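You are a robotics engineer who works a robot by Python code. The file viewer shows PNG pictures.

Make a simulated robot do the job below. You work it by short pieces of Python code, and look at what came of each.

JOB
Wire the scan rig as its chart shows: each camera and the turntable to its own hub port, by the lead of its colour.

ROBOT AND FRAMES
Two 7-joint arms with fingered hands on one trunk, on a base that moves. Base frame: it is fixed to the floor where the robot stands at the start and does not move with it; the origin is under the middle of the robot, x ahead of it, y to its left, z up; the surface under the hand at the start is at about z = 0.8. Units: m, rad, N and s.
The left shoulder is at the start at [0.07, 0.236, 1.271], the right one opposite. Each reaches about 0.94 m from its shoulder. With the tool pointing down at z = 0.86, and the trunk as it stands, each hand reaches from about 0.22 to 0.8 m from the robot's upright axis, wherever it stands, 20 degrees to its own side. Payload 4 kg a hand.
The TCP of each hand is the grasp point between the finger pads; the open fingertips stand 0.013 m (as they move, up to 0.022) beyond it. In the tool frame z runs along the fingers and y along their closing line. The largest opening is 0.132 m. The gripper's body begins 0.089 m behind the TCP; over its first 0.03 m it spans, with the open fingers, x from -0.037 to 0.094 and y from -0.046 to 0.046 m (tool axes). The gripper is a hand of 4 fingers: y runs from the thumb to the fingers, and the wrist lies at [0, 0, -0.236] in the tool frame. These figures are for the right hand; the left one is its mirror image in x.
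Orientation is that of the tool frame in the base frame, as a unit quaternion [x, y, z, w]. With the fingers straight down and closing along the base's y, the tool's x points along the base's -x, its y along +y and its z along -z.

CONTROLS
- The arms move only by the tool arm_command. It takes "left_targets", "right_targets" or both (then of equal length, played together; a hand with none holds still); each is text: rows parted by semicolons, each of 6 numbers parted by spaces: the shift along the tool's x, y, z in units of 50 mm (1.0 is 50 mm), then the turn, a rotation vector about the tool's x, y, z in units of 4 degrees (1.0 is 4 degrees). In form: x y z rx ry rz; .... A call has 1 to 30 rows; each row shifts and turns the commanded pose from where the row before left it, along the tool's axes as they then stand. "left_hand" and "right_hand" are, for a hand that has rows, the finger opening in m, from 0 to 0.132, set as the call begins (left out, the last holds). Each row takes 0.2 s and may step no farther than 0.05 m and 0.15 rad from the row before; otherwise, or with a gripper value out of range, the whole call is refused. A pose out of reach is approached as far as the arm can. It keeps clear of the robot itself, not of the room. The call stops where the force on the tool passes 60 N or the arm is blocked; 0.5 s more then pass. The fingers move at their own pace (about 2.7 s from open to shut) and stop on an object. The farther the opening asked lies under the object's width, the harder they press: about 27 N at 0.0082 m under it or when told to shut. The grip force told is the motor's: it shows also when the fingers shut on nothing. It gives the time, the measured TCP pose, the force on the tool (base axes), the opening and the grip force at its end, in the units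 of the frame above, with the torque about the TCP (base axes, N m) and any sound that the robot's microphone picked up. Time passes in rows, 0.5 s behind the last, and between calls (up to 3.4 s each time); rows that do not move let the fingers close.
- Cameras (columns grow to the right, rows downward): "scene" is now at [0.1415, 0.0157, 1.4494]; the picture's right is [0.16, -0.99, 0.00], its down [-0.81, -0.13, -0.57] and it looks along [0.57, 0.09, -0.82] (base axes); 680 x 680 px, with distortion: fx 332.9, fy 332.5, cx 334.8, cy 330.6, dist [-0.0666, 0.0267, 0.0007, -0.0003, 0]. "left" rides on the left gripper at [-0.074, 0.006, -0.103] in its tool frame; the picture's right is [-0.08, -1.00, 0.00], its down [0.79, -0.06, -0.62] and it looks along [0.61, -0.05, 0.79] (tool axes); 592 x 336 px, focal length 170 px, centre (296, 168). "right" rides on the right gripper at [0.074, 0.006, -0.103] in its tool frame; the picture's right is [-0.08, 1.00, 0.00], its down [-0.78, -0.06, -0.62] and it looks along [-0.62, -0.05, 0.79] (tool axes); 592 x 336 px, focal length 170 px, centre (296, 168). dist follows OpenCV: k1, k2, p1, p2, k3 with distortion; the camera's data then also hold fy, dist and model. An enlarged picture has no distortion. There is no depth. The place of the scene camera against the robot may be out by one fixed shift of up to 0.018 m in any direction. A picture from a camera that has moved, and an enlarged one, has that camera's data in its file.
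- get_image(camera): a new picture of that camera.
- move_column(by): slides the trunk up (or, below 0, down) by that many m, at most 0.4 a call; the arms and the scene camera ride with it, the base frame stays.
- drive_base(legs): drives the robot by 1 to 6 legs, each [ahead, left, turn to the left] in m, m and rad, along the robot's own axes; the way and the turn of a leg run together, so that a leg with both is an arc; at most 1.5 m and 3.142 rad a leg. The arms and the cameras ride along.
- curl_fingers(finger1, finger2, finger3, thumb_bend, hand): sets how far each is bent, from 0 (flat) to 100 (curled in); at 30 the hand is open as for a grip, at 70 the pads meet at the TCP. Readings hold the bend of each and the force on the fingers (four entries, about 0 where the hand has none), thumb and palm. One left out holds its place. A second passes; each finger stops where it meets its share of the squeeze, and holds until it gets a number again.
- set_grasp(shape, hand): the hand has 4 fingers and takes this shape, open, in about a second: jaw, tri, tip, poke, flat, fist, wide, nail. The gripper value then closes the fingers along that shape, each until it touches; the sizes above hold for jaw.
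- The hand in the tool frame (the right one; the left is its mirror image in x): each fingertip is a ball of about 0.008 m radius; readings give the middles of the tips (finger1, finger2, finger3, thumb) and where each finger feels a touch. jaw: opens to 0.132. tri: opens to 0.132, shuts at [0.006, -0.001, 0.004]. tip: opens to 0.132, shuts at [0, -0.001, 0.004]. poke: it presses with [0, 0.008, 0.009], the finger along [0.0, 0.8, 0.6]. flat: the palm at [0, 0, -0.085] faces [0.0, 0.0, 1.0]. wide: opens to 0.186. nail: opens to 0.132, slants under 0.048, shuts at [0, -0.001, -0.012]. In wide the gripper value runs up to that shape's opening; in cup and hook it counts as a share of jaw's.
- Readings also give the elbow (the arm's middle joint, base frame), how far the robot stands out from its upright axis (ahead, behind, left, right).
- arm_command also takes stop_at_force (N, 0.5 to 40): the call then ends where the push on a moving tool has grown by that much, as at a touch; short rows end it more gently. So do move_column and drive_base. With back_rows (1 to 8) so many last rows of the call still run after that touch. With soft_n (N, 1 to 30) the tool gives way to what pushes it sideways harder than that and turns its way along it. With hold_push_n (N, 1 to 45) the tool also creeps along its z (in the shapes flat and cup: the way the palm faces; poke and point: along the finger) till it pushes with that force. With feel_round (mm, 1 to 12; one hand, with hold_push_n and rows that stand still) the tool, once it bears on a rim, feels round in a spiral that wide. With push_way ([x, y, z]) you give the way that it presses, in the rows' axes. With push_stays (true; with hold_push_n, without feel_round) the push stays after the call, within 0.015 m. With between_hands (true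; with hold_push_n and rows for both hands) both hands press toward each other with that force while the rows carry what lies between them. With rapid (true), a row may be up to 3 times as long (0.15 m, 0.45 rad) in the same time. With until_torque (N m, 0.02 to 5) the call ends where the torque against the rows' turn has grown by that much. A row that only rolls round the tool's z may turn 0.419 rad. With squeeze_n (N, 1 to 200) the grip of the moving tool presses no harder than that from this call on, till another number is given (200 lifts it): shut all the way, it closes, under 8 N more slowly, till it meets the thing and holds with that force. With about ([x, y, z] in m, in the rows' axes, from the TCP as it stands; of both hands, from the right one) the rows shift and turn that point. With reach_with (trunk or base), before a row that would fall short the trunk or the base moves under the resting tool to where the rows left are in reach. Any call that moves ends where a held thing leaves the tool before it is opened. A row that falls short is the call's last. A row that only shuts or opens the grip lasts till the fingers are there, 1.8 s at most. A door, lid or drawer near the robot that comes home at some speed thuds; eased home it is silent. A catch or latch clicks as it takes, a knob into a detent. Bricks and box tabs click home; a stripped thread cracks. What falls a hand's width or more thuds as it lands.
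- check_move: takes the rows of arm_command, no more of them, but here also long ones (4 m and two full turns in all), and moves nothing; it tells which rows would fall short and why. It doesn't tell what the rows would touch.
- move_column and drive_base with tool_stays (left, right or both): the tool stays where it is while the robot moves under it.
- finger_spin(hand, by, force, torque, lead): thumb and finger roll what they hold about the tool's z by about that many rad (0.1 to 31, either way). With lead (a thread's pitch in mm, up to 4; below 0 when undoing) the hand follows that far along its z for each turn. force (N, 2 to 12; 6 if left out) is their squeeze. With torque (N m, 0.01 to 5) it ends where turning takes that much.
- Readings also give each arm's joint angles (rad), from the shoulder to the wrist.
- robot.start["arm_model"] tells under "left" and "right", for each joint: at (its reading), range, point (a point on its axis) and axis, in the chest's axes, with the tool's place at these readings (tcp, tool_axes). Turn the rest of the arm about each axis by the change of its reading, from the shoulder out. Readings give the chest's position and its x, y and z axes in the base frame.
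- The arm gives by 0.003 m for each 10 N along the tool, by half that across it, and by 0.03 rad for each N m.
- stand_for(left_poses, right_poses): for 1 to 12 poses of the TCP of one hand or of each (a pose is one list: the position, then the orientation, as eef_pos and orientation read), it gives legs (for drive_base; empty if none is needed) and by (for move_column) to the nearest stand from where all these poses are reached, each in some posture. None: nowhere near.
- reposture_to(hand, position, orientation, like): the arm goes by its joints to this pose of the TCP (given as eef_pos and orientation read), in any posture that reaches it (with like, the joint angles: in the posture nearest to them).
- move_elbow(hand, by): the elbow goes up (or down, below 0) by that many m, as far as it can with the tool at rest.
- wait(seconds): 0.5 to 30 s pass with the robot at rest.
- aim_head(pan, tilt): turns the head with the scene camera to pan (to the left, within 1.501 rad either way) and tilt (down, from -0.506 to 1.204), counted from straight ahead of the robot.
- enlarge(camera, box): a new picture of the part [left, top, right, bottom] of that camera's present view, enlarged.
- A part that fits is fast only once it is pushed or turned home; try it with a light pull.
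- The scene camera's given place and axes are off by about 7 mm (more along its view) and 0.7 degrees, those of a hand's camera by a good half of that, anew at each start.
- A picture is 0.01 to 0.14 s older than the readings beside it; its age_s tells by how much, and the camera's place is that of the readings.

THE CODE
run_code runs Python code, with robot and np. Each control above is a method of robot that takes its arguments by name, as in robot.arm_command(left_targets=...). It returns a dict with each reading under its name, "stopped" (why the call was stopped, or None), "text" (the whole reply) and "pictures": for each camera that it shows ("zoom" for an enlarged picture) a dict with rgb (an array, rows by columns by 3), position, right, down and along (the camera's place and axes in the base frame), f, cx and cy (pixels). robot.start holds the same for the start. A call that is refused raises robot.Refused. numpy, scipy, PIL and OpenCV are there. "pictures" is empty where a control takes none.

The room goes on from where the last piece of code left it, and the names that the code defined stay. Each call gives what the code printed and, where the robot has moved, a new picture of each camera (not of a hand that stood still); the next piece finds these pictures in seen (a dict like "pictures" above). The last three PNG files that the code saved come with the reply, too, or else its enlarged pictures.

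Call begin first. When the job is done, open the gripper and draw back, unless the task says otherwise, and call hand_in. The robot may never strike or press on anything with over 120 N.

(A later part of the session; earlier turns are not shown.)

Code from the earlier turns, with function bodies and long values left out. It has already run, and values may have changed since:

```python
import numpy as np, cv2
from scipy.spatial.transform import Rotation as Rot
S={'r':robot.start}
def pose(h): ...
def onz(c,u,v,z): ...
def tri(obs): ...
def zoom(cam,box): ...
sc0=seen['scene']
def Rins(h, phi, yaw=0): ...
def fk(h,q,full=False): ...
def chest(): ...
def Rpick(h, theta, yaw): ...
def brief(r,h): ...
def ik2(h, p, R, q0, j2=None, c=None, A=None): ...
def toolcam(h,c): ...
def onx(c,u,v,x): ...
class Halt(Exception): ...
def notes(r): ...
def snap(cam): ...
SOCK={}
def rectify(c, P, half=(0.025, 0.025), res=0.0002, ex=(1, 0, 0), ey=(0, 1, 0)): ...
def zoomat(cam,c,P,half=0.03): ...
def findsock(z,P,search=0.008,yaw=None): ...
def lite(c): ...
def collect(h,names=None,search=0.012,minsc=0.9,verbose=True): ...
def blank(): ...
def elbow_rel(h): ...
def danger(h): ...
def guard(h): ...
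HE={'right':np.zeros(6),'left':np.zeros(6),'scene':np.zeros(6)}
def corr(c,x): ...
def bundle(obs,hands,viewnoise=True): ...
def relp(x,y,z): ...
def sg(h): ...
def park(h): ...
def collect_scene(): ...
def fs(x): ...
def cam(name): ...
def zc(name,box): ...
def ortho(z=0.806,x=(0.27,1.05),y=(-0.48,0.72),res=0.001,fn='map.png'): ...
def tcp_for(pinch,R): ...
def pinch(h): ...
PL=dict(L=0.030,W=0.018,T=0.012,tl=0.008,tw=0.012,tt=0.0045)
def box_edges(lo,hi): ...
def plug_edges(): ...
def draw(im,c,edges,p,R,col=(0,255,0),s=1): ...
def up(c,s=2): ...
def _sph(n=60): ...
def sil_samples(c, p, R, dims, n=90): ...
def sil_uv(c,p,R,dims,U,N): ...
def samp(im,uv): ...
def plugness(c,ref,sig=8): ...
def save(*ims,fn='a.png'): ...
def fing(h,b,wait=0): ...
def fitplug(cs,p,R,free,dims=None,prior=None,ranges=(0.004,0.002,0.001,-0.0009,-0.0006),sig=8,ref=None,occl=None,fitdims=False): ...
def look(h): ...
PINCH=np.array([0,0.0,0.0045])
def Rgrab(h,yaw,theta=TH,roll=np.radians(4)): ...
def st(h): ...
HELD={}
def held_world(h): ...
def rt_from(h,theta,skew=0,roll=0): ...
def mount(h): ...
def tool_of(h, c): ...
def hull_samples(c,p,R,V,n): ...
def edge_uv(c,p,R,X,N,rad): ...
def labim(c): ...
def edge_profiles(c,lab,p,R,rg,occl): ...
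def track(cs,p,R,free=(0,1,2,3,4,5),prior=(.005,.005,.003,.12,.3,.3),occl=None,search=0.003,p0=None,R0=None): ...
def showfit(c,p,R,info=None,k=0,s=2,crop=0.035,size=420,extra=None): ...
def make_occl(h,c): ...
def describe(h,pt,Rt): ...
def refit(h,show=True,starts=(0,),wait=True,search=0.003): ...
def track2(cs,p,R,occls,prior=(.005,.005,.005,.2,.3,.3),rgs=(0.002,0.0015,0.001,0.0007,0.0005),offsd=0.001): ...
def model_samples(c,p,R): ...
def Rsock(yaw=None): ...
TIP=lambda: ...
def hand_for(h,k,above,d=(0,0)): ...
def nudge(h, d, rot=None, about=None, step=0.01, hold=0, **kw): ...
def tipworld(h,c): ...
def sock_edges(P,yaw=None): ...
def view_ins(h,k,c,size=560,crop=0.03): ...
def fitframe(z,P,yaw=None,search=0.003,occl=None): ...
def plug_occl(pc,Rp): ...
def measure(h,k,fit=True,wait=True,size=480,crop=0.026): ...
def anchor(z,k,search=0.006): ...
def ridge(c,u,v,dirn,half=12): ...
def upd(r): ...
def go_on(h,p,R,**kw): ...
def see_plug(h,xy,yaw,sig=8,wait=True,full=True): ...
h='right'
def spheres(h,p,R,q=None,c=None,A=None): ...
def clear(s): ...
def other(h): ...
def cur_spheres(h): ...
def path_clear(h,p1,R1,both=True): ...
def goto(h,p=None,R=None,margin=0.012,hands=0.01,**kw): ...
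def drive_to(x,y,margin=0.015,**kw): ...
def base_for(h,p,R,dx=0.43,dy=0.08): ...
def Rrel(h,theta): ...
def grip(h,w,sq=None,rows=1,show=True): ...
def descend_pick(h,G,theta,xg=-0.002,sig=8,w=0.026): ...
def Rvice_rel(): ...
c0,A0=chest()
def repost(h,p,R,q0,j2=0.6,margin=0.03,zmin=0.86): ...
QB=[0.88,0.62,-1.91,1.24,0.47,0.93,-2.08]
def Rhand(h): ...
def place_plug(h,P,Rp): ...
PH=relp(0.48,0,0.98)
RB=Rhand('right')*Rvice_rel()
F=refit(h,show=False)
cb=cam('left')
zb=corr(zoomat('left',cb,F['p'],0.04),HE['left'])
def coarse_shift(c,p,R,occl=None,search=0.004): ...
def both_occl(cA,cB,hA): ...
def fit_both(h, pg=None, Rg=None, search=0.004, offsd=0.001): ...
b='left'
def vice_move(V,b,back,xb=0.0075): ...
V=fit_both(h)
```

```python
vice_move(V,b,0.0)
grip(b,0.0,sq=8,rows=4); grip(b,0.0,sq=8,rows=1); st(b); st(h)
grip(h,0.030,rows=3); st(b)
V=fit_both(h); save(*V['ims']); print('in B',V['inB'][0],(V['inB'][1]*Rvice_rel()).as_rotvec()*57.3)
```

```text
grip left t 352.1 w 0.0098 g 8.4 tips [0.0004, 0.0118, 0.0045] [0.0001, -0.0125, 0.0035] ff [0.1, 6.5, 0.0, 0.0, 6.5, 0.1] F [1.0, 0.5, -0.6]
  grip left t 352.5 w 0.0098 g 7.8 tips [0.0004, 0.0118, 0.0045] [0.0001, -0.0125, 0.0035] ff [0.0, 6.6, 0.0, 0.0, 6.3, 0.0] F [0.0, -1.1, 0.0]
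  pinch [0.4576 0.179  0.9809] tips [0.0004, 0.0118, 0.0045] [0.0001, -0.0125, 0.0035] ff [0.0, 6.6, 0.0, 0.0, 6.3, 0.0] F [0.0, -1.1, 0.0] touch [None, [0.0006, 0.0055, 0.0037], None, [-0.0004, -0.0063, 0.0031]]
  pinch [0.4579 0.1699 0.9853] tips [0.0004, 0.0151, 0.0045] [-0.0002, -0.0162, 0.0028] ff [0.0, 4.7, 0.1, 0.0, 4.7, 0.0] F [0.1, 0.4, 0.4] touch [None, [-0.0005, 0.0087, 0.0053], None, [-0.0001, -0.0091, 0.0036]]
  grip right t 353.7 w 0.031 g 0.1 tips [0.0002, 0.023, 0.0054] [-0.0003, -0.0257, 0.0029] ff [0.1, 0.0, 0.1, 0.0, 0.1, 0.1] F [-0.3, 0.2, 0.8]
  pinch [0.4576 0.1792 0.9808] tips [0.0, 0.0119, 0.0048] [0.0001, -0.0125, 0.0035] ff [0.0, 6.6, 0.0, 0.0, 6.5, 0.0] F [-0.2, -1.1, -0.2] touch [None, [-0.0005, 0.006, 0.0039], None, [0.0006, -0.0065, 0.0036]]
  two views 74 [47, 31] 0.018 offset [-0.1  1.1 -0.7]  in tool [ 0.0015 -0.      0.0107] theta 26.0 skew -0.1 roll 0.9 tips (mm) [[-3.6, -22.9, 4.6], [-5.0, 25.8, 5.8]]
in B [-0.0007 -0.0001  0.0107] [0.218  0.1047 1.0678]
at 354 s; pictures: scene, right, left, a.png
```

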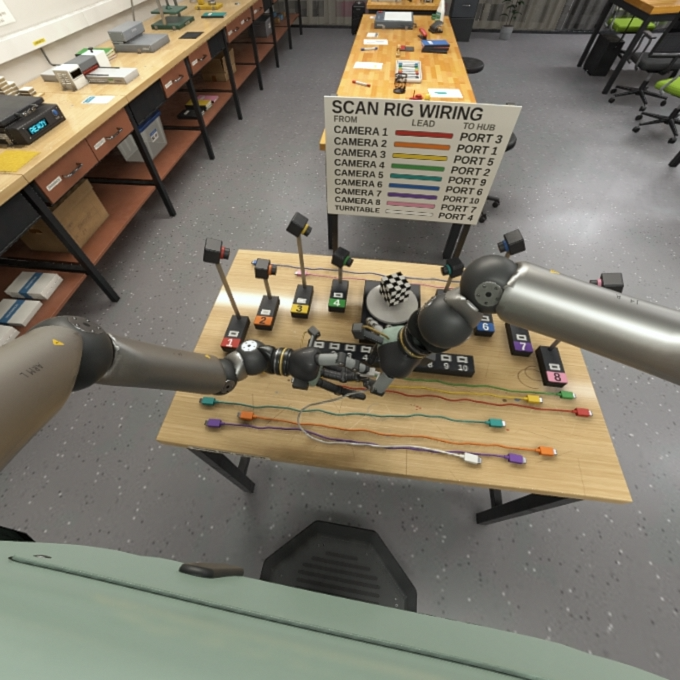

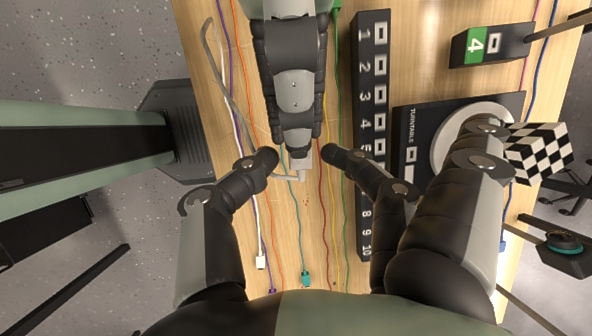

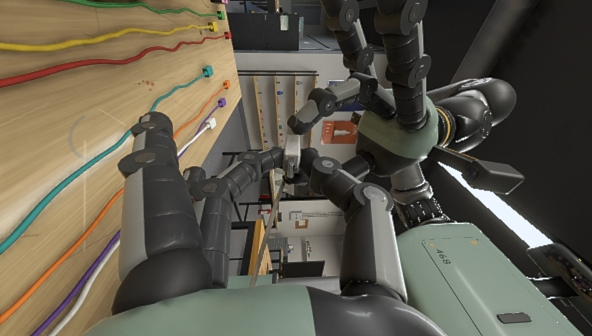

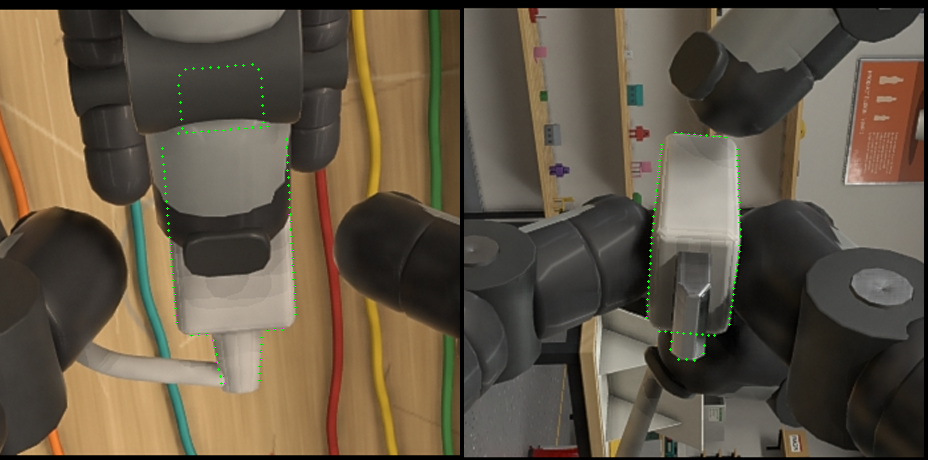

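```python
PA=np.array([0,0,0.004])
def regrip_move(V,h,theta,xg=-0.0045):
    tp,tR=V['toolA']; P=tp+tR.apply(PA); tgt=V['p']+V['R'].apply([xg,0,0]); R=V['R']*Rrel(h,theta)
    print('  shift',((tgt-P)*1000).round(1))
    return nudge(h,tgt-P,rot=(R*tR.inv()).as_rotvec(),about=P,step=0.004)
def from_B(V,b):
    c=cam(b); bp,bR=tool_of(b,c); return bp+bR.apply(V['inB'][0]),bR*V['inB'][1]
regrip_move(V,h,55)
V=fit_both(h,V['p'],V['R']); i0=V['ims']
regrip_move(V,h,55)
V=fit_both(h,V['p'],V['R']); save(*V['ims'])
```

```text
shift [ 0.5 -0.5 -5.4]
  two views 73 [58, 28] 0.06 offset [0.6 3.3 3.2]  in tool [ 0.0046 -0.0005  0.0039] theta 53.8 skew 0.5 roll -2.6 tips (mm) [[-1.2, -23.3, -5.5], [-4.0, 25.3, -2.2]]
  shift [-0.9 -1.7  3.7]
  two views 83 [58, 29] 0.022 offset [-1.4  1.   0.1]  in tool [ 0.001  -0.0001  0.0104] theta 59.4 skew -0.8 roll 2.9 tips (mm) [[-5.0, -22.9, 3.0], [-6.8, 25.8, 1.3]]
at 359 s; pictures: scene, right, a.png
```

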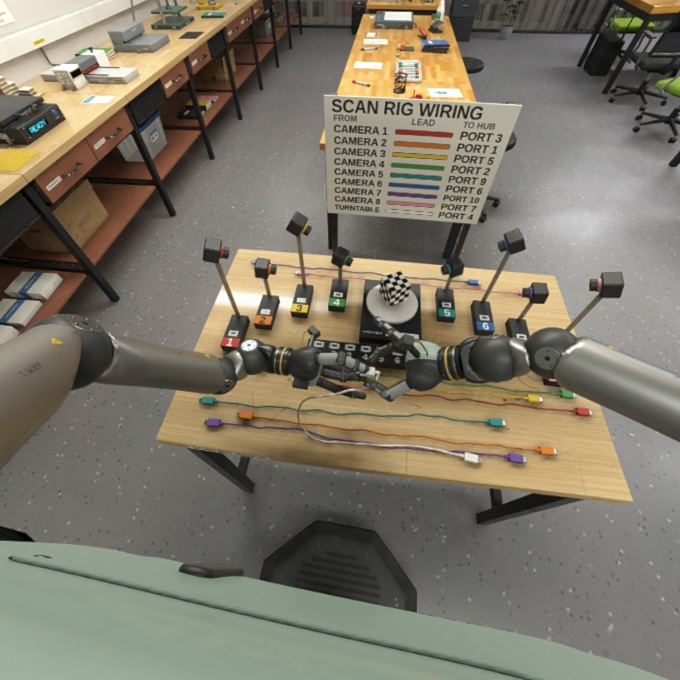

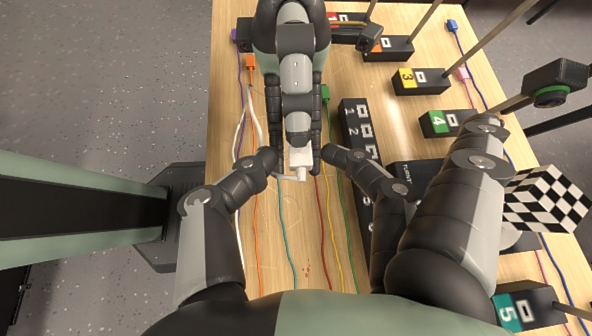

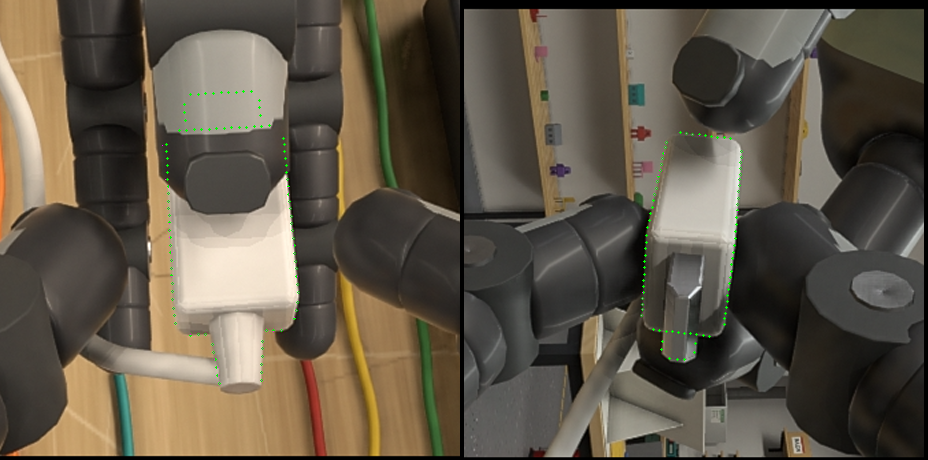

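```python
regrip_move(V,h,57)
grip(h,0.0,sq=8,rows=4); r=grip(h,0.0,sq=8,rows=1); print(r[h+'_fingertips']); st(b)
grip(b,0.034,rows=3)
nudge(b,V['R'].apply([0.04,0,0]),step=0.015)
Rt=rt_from(h,57); HELD[h]=(PA-Rt.apply([-0.0045,0,0]),Rt)
V=fit_both(h); HELD[h]=V['inA']; i0=V['ims']
for sq in (12,16):
    r=grip(h,0.0,sq=sq,rows=4); print(r[h+'_fingertips'],r[h+'_bend'])
V=fit_both(h); HELD[h]=V['inA']; save(*V['ims'])
```

```text
shift [ 0.4  1.3 -2.5]
  grip right t 362.2 w 0.0125 g 7.8 tips [-0.0001, 0.0141, 0.0053] [0.0, -0.016, 0.0043] ff [0.1, 8.2, 0.0, 0.1, 8.0, 0.0] F [-0.4, -0.7, 0.1]
  grip right t 362.8 w 0.0125 g 7.8 tips [-0.0001, 0.0141, 0.0053] [0.0, -0.016, 0.0043] ff [0.0, 8.1, 0.1, 0.1, 8.0, 0.0] F [0.2, 0.5, -0.8]
[[0.0232, 0.0866, -0.0001], [-0.0001, 0.0141, 0.0053], [-0.0234, 0.0799, 0.0023], [0.0, -0.016, 0.0043]]
  pinch [0.4575 0.1787 0.9809] tips [0.0, 0.0126, 0.005] [0.0001, -0.0131, 0.0024] ff [0.1, 7.3, 0.0, 0.0, 7.1, 0.0] F [-0.4, 0.4, 0.4] touch [None, [-0.0001, 0.0062, 0.0045], None, [0.0003, -0.006, 0.0032]]
  grip left t 364.2 w 0.0353 g 0.0 tips [-0.0002, 0.0256, 0.0046] [-0.0009, -0.0268, 0.0028] ff [0.0, 0.0, 0.1, 0.0, 0.0, 0.0] F [-0.7, 0.9, -0.3]
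  two views 88 [62, 31] 0.028 offset [-1.2  0.4  0.2]  in tool [ 0.0012 -0.0002  0.0082] theta 56.7 skew -1.2 roll 1.1 tips (mm) [[-3.4, -14.2, 0.8], [-3.6, 15.9, 0.9]]
  grip right t 366.8 w 0.0122 g 11.6 tips [-0.0001, 0.0141, 0.0053] [0.0, -0.016, 0.0043] ff [0.0, 10.9, 0.0, 0.0, 10.9, 0.0] F [-0.3, 0.3, -0.1]
[[0.0225, 0.0797, 0.0031], [-0.0001, 0.0141, 0.0053], [-0.0235, 0.0781, 0.0035], [0.0, -0.016, 0.0043]] [24.0, 66.0, 26.0, 66.0]
  grip right t 367.7 w 0.0124 g 16.0 tips [-0.0001, 0.0141, 0.0053] [0.0005, -0.0144, 0.003] ff [0.1, 15.8, 0.0, 0.0, 15.7, 0.0] F [-1.2, -0.2, -0.4]
[[0.022, 0.0783, 0.0034], [-0.0001, 0.0141, 0.0053], [-0.0235, 0.0781, 0.0035], [0.0005, -0.0144, 0.003]] [26.0, 66.0, 26.0, 66.0]
  two views 78 [61, 23] 0.046 offset [-1.6  0.1  0.1]  in tool [0.0012 0.0001 0.0077] theta 57.3 skew -2.3 roll 1.8 tips (mm) [[-3.3, -13.8, 0.6], [-3.8, 14.7, 1.5]]
at 368 s; pictures: scene, right, left, a.png
```

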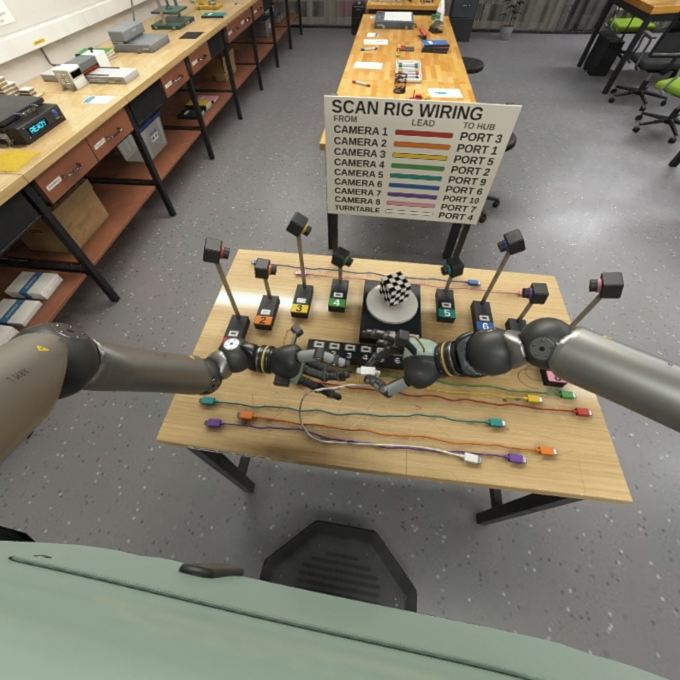

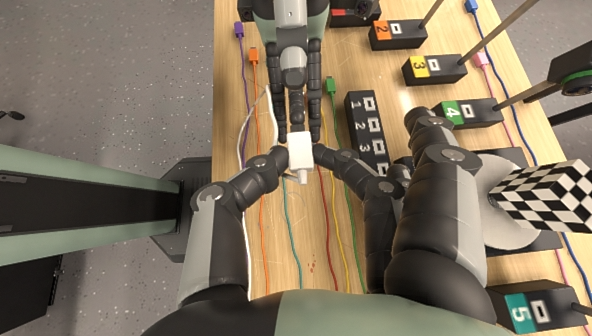

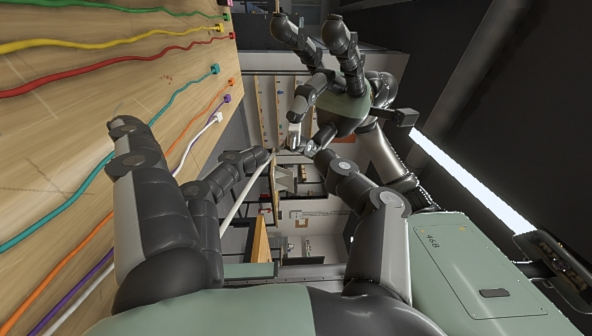

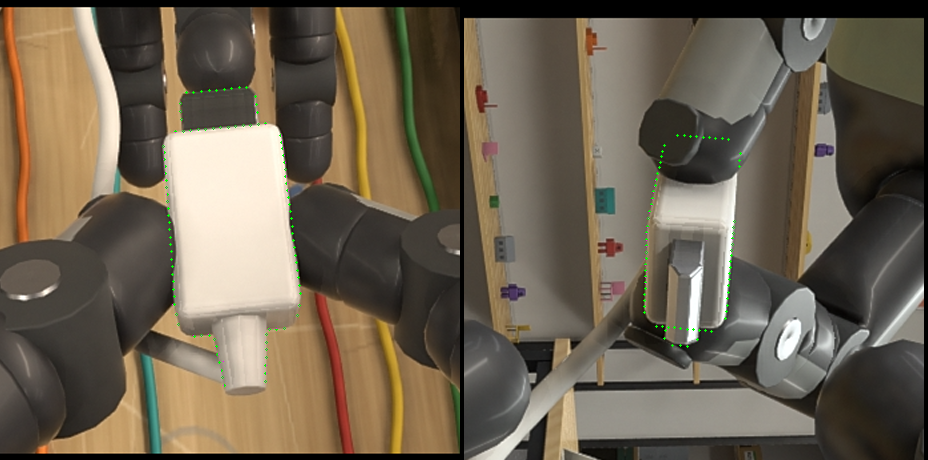

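```python
r=upd(robot.curl_fingers(finger1=0,finger3=0,hand=h)); r=upd(robot.wait(seconds=3)); print(r[h+'_fingertips'],r[h+'_bend'],r[h+'_finger forces'])
V=fit_both(h); HELD[h]=V['inA']
nudge(b,[-0.01,0.08,0.01],step=0.03)
goto(b,relp(0.42,0.42,1.04))
p,R=hand_for(h,'tt',0.05); print(base_for(h,p,R))
Rm=Rot.from_euler('z',np.radians(135))*Rot.from_euler('y',np.radians(35))
goto(h,*place_plug(h,[0.50,0.14,0.97],Rm),step=0.02)
goto(h,*place_plug(h,[0.55,0.12,0.95],Rsock()),step=0.02)
drive_to(0.03,0.25)
goto(h,*hand_for(h,'tt',0.05),step=0.02,quiet=False); st(h)
M=measure(h,'tt'); save(M['im'])
```

```text
[[0.0227, 0.1015, -0.0114], [-0.0001, 0.0141, 0.0053], [-0.023, 0.0972, -0.0085], [0.0005, -0.0144, 0.003]] [2.0, 66.0, 5.0, 66.0] [0.0, 15.8, 0.1, 0.0, 15.7, 0.0]
  two views 78 [61, 23] 0.044 offset [-1.6  0.1  0.1]  in tool [0.0012 0.0001 0.0077] theta 57.3 skew -2.3 roll 1.9 tips (mm) [[-3.3, -13.8, 0.6], [-3.8, 14.7, 1.5]]
(np.float64(0.039607722472465356), np.float64(0.26048617737958635))
base [0.0263, 0.2519, 0.003] None
right t 388.6 stop None p [0.6666, 0.119, 0.9104] F [0.0, -0.1, 0.8] w 0.1051 g 15.8 q [ 1.42  0.47 -2.17  1.54 -0.51 -0.56  0.89]
  elbow [ 0.379   0.3683 -0.0634]
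  pinch [0.669  0.1193 0.9066] tips [-0.0001, 0.0141, 0.0053] [0.0005, -0.0144, 0.003] ff [0.0, 15.8, 0.1, 0.0, 15.8, 0.1] F [0.0, -0.1, 0.8] touch [None, [0.0002, 0.0096, 0.0051], None, [-0.0005, -0.0095, 0.0028]]
  fit 61/70 0.031  in tool [0.0017 0.0002 0.0072] theta 58.0 skew -2.6 roll 1.6 tips (mm) [[-3.2, -13.8, -0.1], [-3.5, 14.8, 0.8]]
  tip-slot mm [ 0.4 -0.7 51. ] turn needed [ 0.2  0.8 -0.4] | frame {'n': [18, 18, 18, 18], 'med': 0.03} [-0.7 -0.   0.1] F [0.1, -0.3, 0.18]
at 389 s; pictures: scene, right, left, a.png
```

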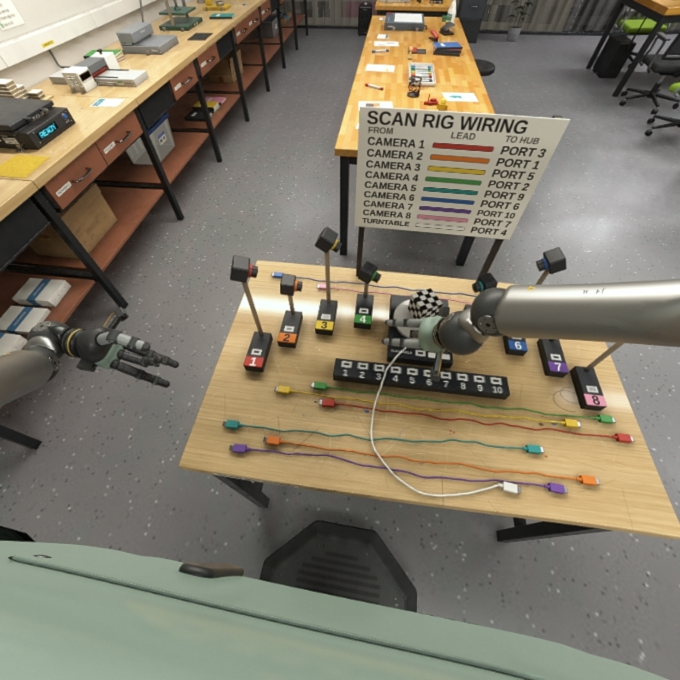

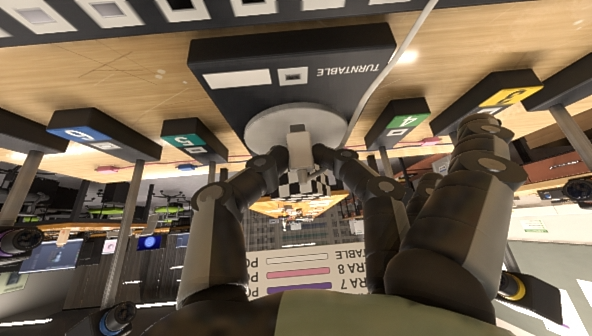

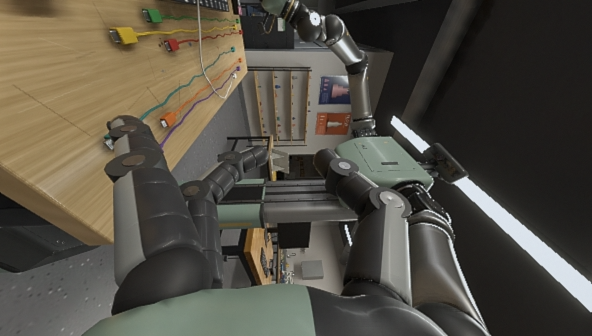

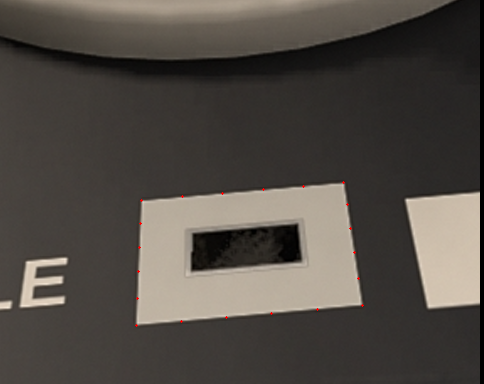

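```python
def trim(h,M,above,bias=(0,0),turn=True):
    e=M['e']; return nudge(h,[-e[0]+bias[0],-e[1]+bias[1],above-e[2]],rot=M['rv']*0.7 if turn else None,about=M['T'],step=0.008)
trim(h,M,0.010); M=measure(h,'tt')
trim(h,M,0.0025); M=measure(h,'tt')
if np.abs(M['e'][:2]).max()>0.0004: trim(h,M,0.0025,turn=False); M=measure(h,'tt')
i1=M['im']
r=nudge(h,[0,0,-0.013],step=0.001,stop_at_force=4); notes(r); st(h)
M=measure(h,'tt'); save(i1,M['im'])
```

```text
fit 65/71 0.051  in tool [0.0014 0.0001 0.0077] theta 57.5 skew -2.7 roll 2.0 tips (mm) [[-3.4, -13.8, 0.5], [-3.7, 14.8, 1.2]]
  tip-slot mm [-0.3  0.1 10.3] turn needed [ 0.1 -0.4  0.2] | frame {'n': [18, 18, 18, 18], 'med': 0.013} [-0.2 -0.3  0.6] F [-0.01, -0.05, 0.07]
  fit 66/70 0.065  in tool [0.0015 0.0001 0.0076] theta 58.0 skew -2.6 roll 1.5 tips (mm) [[-3.4, -13.8, 0.2], [-3.7, 14.8, 1.2]]
  tip-slot mm [ 0.9 -0.3  2.5] turn needed [ 0.   0.5 -0.2] | frame {'n': [18, 6, 18, 18], 'med': 0.012} [-1.5  0.1  0.2] F [0.3, 0.0, -0.2]
  fit 65/70 0.058  in tool [0.0015 0.0001 0.0075] theta 57.8 skew -2.6 roll 1.7 tips (mm) [[-3.4, -13.8, 0.3], [-3.7, 14.8, 1.1]]
  tip-slot mm [-0.2  0.2  2.6] turn needed [0.2 0.4 0. ] | frame {'n': [18, 7, 18, 18], 'med': 0.01} [-1.   0.5  0.1] F [-0.2, 0.04, 0.11]
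  >> stopped in row 9 (right hand): the force on the tool changed by as much as was asked; the commanded pose now lies on the row's line, as far along as the tool got
  pinch [0.6686 0.1217 0.8546] tips [-0.0001, 0.0141, 0.0053] [0.0005, -0.0144, 0.003] ff [0.0, 16.7, 0.0, 0.1, 16.9, 0.1] F [0.3, -0.3, 0.3] touch [None, [-0.0005, 0.0084, 0.0051], None, [-0.0004, -0.0093, 0.0032]]
  fit 55/70 0.05  in tool [0.0027 0.0002 0.0057] theta 66.0 skew -3.2 roll 1.6 tips (mm) [[-2.3, -13.8, -2.0], [-2.6, 14.8, -1.4]]
  tip-slot mm [ 1.9  0.3 -1.5] turn needed [0.3 8.5 0.3] | frame {'n': [18, 1, 18, 18], 'med': 0.011} [-0.2 -1.6  0.5] F [0.16, -0.18, 1.06]
at 396 s; pictures: scene, right, a.png
```

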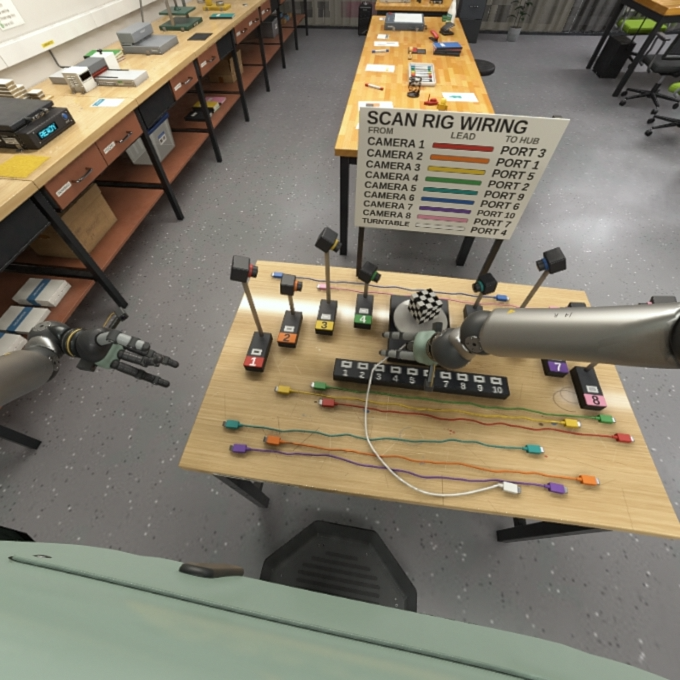

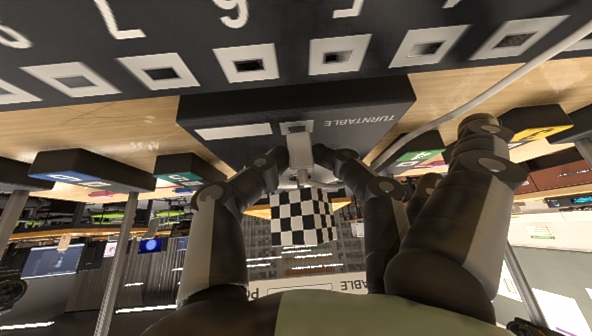

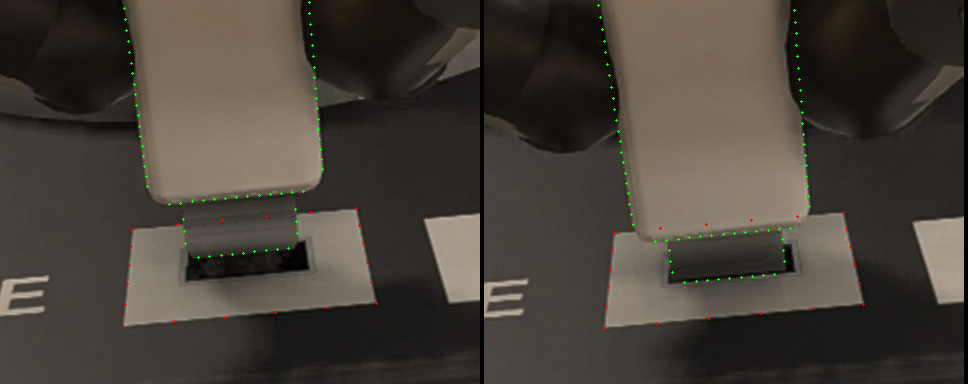

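```python
HELD[h]=V['inA']
r=nudge(h,[0,0,-0.010],step=0.001,stop_at_force=14); notes(r); st(h); print([k for k in r.keys() if 'sound' in k or 'heard' in k])
M=measure(h,'tt',fit=False); save(M['im'])
```

```text
pinch [0.6698 0.1227 0.848 ] tips [-0.0001, 0.0141, 0.0053] [0.0005, -0.0144, 0.003] ff [0.0, 17.1, 0.0, 0.0, 19.3, 0.0] F [-0.5, -1.9, 8.3] touch [None, [0.0007, 0.009, 0.0046], None, [-0.0003, -0.0086, 0.0038]]
[]
  tip-slot mm [ 1.7  1.1 -9. ] turn needed [-0.2  0.1  0.3] | frame {'n': [18, 2, 18, 9], 'med': 0.009} [ 0.3 -1.  -0. ] F [-0.28, -1.91, 8.24]
at 399 s; pictures: scene, right, a.png
```

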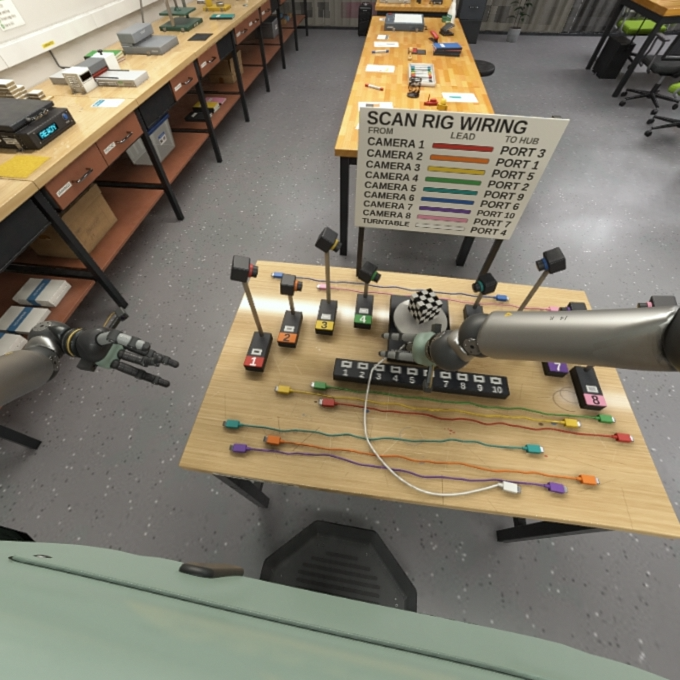

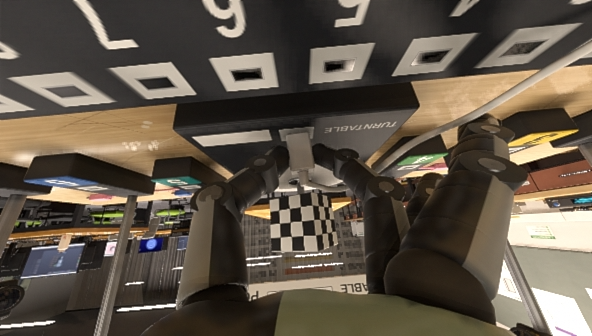

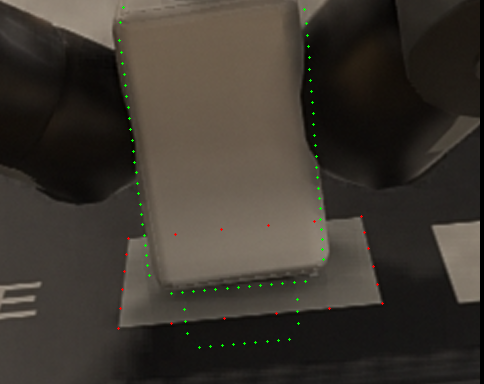

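```python
def mf(h,t=0.6):
    r=upd(robot.wait(seconds=t)); notes(r); return np.array(r[h+'_mean force'])
for i in range(3):
    r=nudge(h,[0,0,-0.001],step=0.001); notes(r); print(mf(h),pinch(h))
M=measure(h,'tt',fit=False); i1=M['im']
for i in range(8):
    r=nudge(h,[0,0,0.001],step=0.001); notes(r); f=mf(h); print(f,pinch(h))
    if f[2]<-1.5: break
M=measure(h,'tt',fit=False); save(i1,M['im'])
```

```text
[-0.67 -2.93  9.82] [0.6697 0.122  0.8483]
[-1.06 -3.46 11.77] [0.6682 0.1214 0.8458]
[-1.34 -3.58 11.87] [0.6682 0.1214 0.8457]
  tip-slot mm [ 1.7  1.1 -9.9] turn needed [-0.1  0.3  0.3] | frame {'n': [18, 2, 18, 9], 'med': 0.011} [-0.7  0.1  1.3] F [-1.02, -3.28, 12.26]
[-1.23 -3.13 11.84] [0.6682 0.1214 0.8457]
[-0.68 -2.21  7.87] [0.668  0.1213 0.846 ]
[-0.3  -2.88  7.84] [0.6693 0.1221 0.8477]
[ 0.   -1.1   5.55] [0.6691 0.122  0.8478]
[-0.69 -0.99  4.15] [0.6692 0.1219 0.8479]
[-0.43 -2.14  2.37] [0.6692 0.1221 0.8481]
[-0.08  0.37 -0.09] [0.6684 0.1223 0.8476]
[-0.63  0.79 -0.14] [0.6688 0.122  0.848 ]
  tip-slot mm [ 0.9  0.5 -8.6] turn needed [-0.2 -0.2  0.1] | frame {'n': [18, 2, 18, 8], 'med': 0.013} [ 0.  -0.8 -0.1] F [-0.46, 1.14, 0.04]
at 414 s; pictures: scene, a.png
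```

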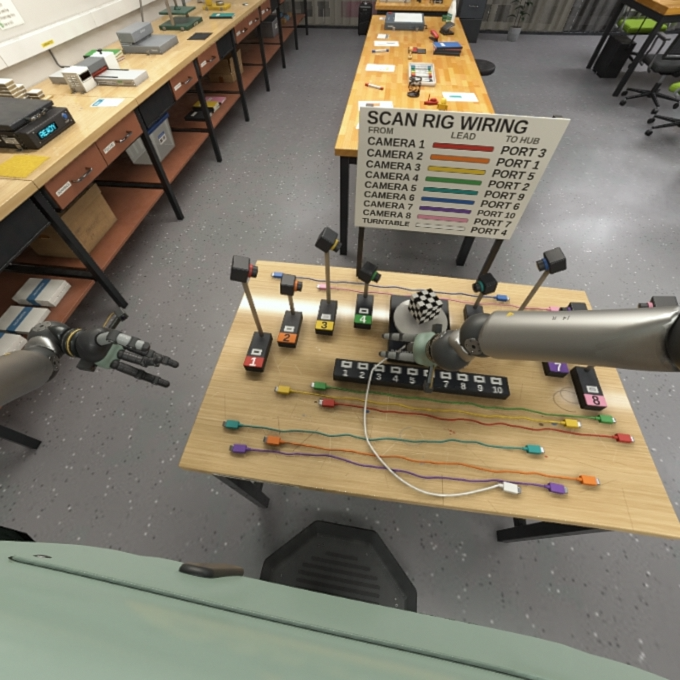

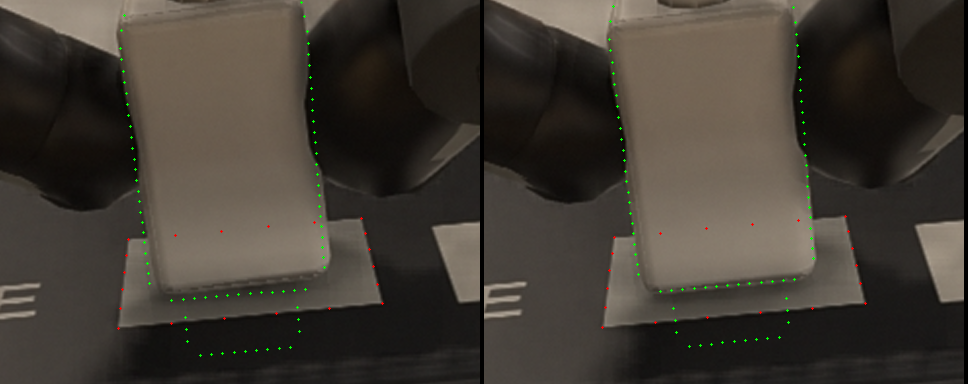

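```python
def seat(hcam,k,occl=None,show=True,wait=True,R0=None):
    c=look(hcam) if (wait and hcam!='scene') else cam(hcam); z=corr(zoomat(hcam,c,SOCK[k]+[0,0,0.015],0.034),HE[hcam])
    Rp=Rsock() if R0 is None else R0; pc=SOCK[k]+[0,0,PL['L']/2+0.001]
    P,inf=fitframe(z,SOCK[k],occl=plug_occl(pc,Rp)); pc=P+[0,0,PL['L']/2+0.001]
    o1=make_occl(hcam,c) if hcam!='scene' else (lambda c,uv:np.zeros(len(uv),bool))
    tl=PL['tl']; PL['tl']=0.0016
    try:
        p_,R_,info=track([z],pc,Rp,occl=o1,search=0.002,prior=(0.01,0.001,0.0003,0.05,0.02,0.05))
        im=showfit(z,p_,R_,info,crop=0.03,size=420,extra=sock_edges(P)[:4])
    finally: PL['tl']=tl
    fr=p_+R_.apply([PL['L']/2,0,0])-P
    print('  seat',k,'front face over the slot (mm)',(fr*1000).round(2),'lean',np.degrees((R_*Rsock().inv()).as_rotvec()).round(1),'fit %d/%d'%(info['inl'],info['tot']),'frame',inf)
    if hcam!='scene' and z['down'][2]>0: im=im[::-1,::-1]
    return fr,im
fr,i1=seat(h,'tt')
for i in range(5):
    r=nudge(h,[0,0,0.001],step=0.001); notes(r); f=mf(h); print(f,pinch(h))
    if f[2]<-1.5: break
fr,i2=seat(h,'tt'); save(i1,i2)
```

```text
seat tt front face over the slot (mm) [2.14 0.4  1.27] lean [  0.1 -11.4   0.7] fit 45/54 frame {'n': [18, 2, 18, 9], 'med': 0.013}
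[-0.9   1.53 -0.29] [0.6682 0.1218 0.8482]
[-0.66  1.54 -1.92] [0.669  0.1203 0.8481]
  seat tt front face over the slot (mm) [-0.    0.1   2.25] lean [-0.4  0.3  0.3] fit 41/55 frame {'n': [18, 2, 18, 9], 'med': 0.013}
at 417 s; pictures: scene, a.png
```

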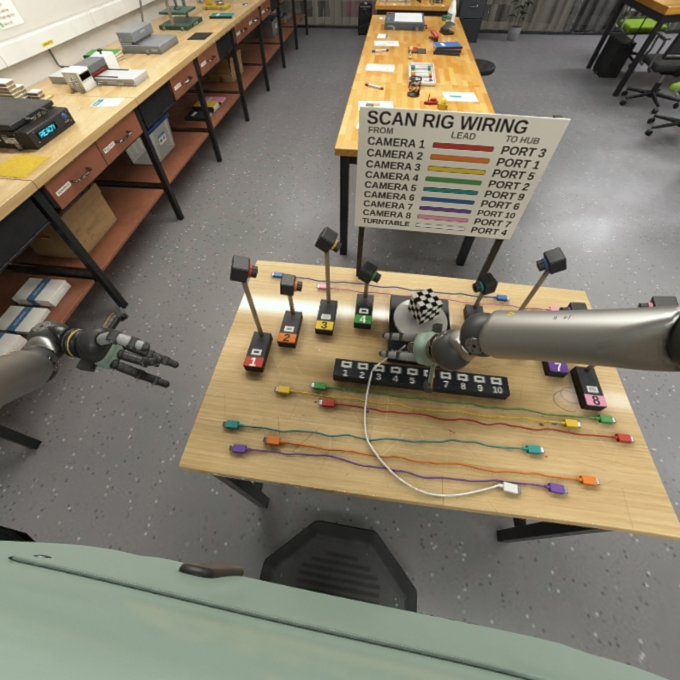

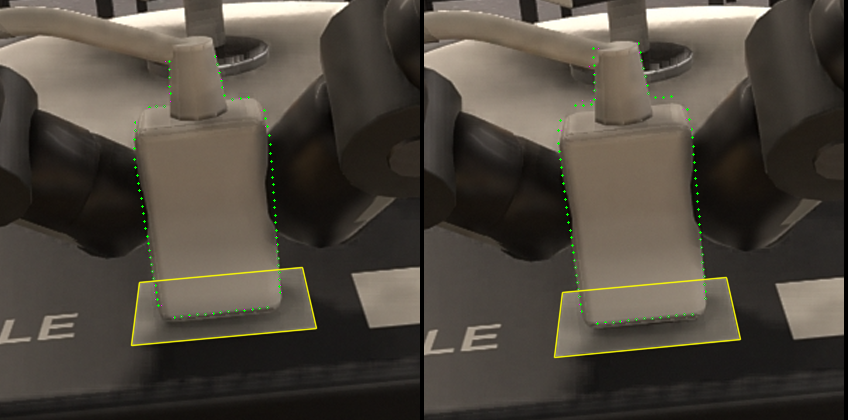

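```python
def gap(h,k):
    # height of the body's lowest outline over the port, assuming it stands upright on the slot
    c=cam(h); z=corr(zoomat(h,c,SOCK[k]+[0,0,0.015],0.034),HE[h]); Rp=Rsock()
    P,inf=fitframe(z,SOCK[k],occl=plug_occl(SOCK[k]+[0,0,PL['L']/2+0.001],Rp))
    im,back=rectify(z,P+Rp.apply([-0.006,0,0.0052]),(0.011,0.016),0.0001,(0,0,1),Rp.apply([0,-1,0])*np.sign(Rp.apply([0,-1,0])[1]))
    im=im.copy(); 
    for k_ in range(0,4): cv2.line(im,(0,170-10*k_),(30 if k_ else 60,170-10*k_),(255,0,0),1)
    return im
ims=[]
r=nudge(h,[0,0,-0.009],step=0.001,stop_at_force=25); notes(r); print(mf(h),pinch(h)); ims.append(gap(h,'tt'))
for i in range(4):
    r=nudge(h,[0,0,-0.002],step=0.001); notes(r); f=mf(h); print(f,pinch(h),S['r'][h+'_finger forces'],S['r'].get(h+'_touch')); 
    if i%2: ims.append(gap(h,'tt'))
    if f[2]>21: break
ims.append(gap(h,'tt')); save(*ims)
```

```text
[-1.15 -0.59  9.81] [0.6697 0.1221 0.8475]
[-2.24 -1.47 13.44] [0.6703 0.1215 0.8463] [0.1, 18.4, 0.1, 0.1, 19.5, 0.1] [None, [0.0002, 0.0088, 0.0051], None, [0.0004, -0.0092, 0.0031]]
[-2.89 -2.47 15.66] [0.6704 0.1217 0.846 ] [0.1, 18.4, 0.1, 0.1, 20.8, 0.1] [None, [-0.0003, 0.0085, 0.0042], None, [0.0002, -0.0096, 0.0028]]
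[-2.75 -2.89 19.77] [0.6702 0.1217 0.8463] [0.0, 18.9, 0.1, 0.1, 21.8, 0.1] [None, [0.0004, 0.0092, 0.0037], None, [0.0003, -0.0085, 0.0037]]
[-2.91 -1.67 21.38] [0.6703 0.1225 0.8451] [0.1, 16.7, 0.0, 0.0, 18.5, 0.1] [None, [0.0002, 0.0086, 0.0045], None, [0.0, -0.0105, 0.0034]]
at 426 s; pictures: scene, right, a.png
```

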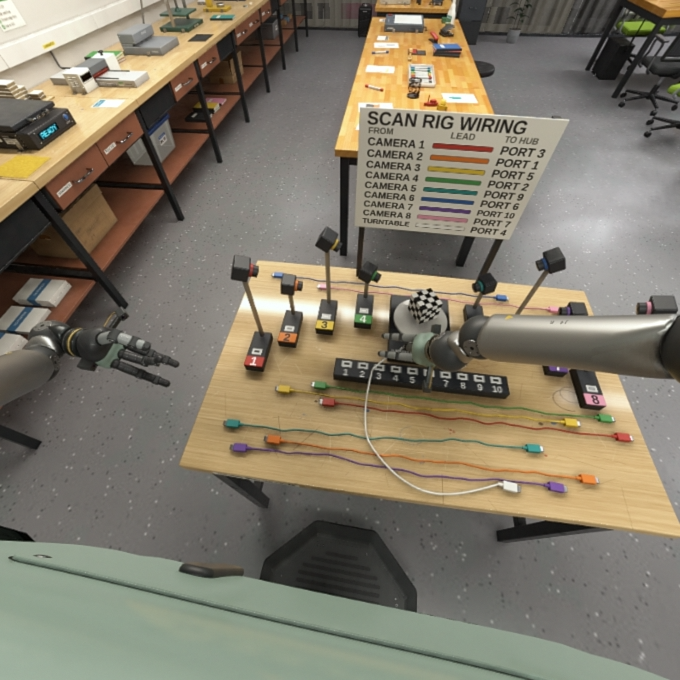

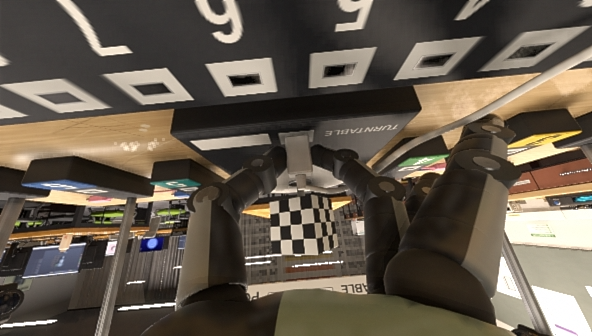

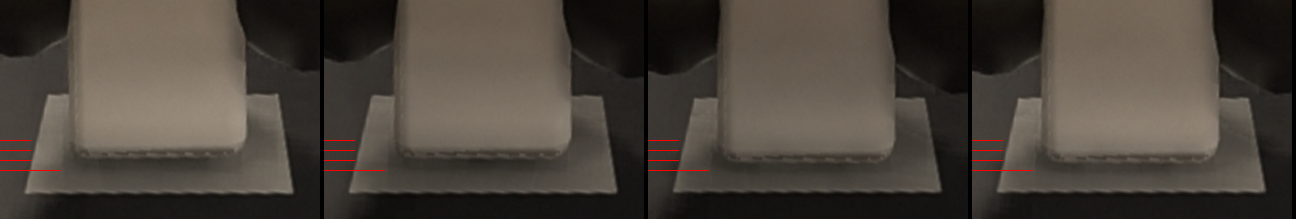

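```python
def unload(h):
    for i in range(5):
        f=mf(h,0.5)
        if np.linalg.norm(f[:2])<1.5 and abs(f[2]-1)<1.5: break
        nudge(h,np.clip((f-[0,0,1])*[0.0003,0.0003,0.0005],-0.01,0.01),step=0.003)
    return f
print(unload(h))
r=grip(h,0.026,rows=3); print(r[h+'_fingertips'])
p,R=pose(h); nudge(h,R.apply([0,0,-0.03])+[0,0,0.005],step=0.008)
i1=gap(h,'tt')
nudge(h,R.apply([0,0,-0.05])+[0,0,0.02],step=0.015)
c=look(h); z=corr(zoomat(h,c,SOCK['tt']+[0,0,0.015],0.06),HE[h]); save(i1,z['rgb'][::-1,::-1])
```

```text
[1.28 1.14 1.12]
  grip right t 432.5 w 0.027 g 0.0 tips [-0.0004, 0.0222, 0.0062] [0.0002, -0.0232, 0.0042] ff [0.0, 0.0, 0.0, 0.0, 0.1, 0.0] F [0.2, -0.3, 0.0]
[[0.0227, 0.1025, -0.0119], [-0.0004, 0.0222, 0.0062], [-0.023, 0.0972, -0.0085], [0.0002, -0.0232, 0.0042]]
at 436 s; pictures: scene, right, a.png
```

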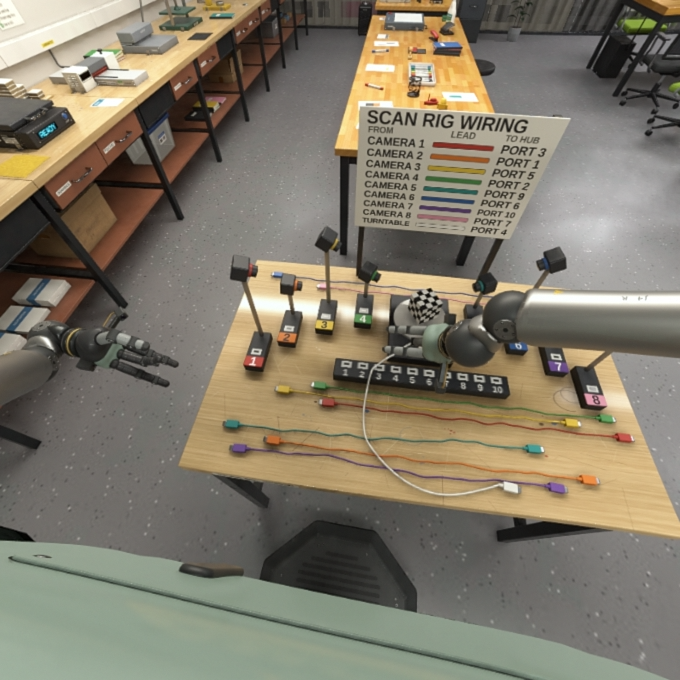

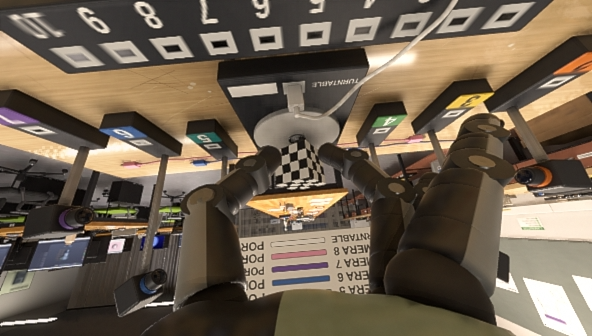

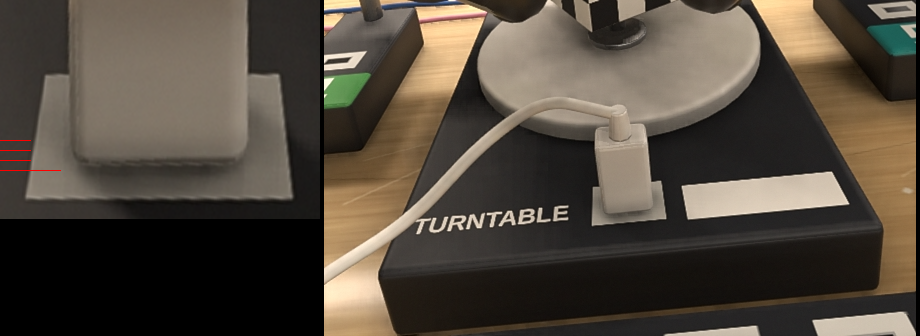

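```python
goto(h,[0.52,0.05,1.05],Rins(h,np.radians(35)))
c0c=corr(sc0,HE['scene']); cs=cam('scene')
for n,(u,v) in dict(Lfoot=(200,481),Rfoot=(449,518)).items(): print(n,onz(c0c,u,v,0.0))
for n,(u,v) in dict(Lfoot=(265,506),Rfoot=(500,540)).items(): print(n,onz(cs,u,v,0.0))
print('base front',onz(cs,320,520,0.15),onz(cs,320,520,0.25),S['r']['robot x, y, heading'])
z=zoom('scene',[150,420,680,640]); save(z['rgb'])
```

```text
Lfoot [0.3266 0.6041 0.    ]
Rfoot [ 0.3553 -0.3857  0.    ]
Lfoot [0.3245 0.6019 0.    ]
Rfoot [ 0.3547 -0.3811  0.    ]
base front [0.2996 0.3501 0.15  ] [0.2912 0.3439 0.25  ] [0.0261, 0.2515, 0.001]
at 438 s; pictures: scene, right, a.png
```

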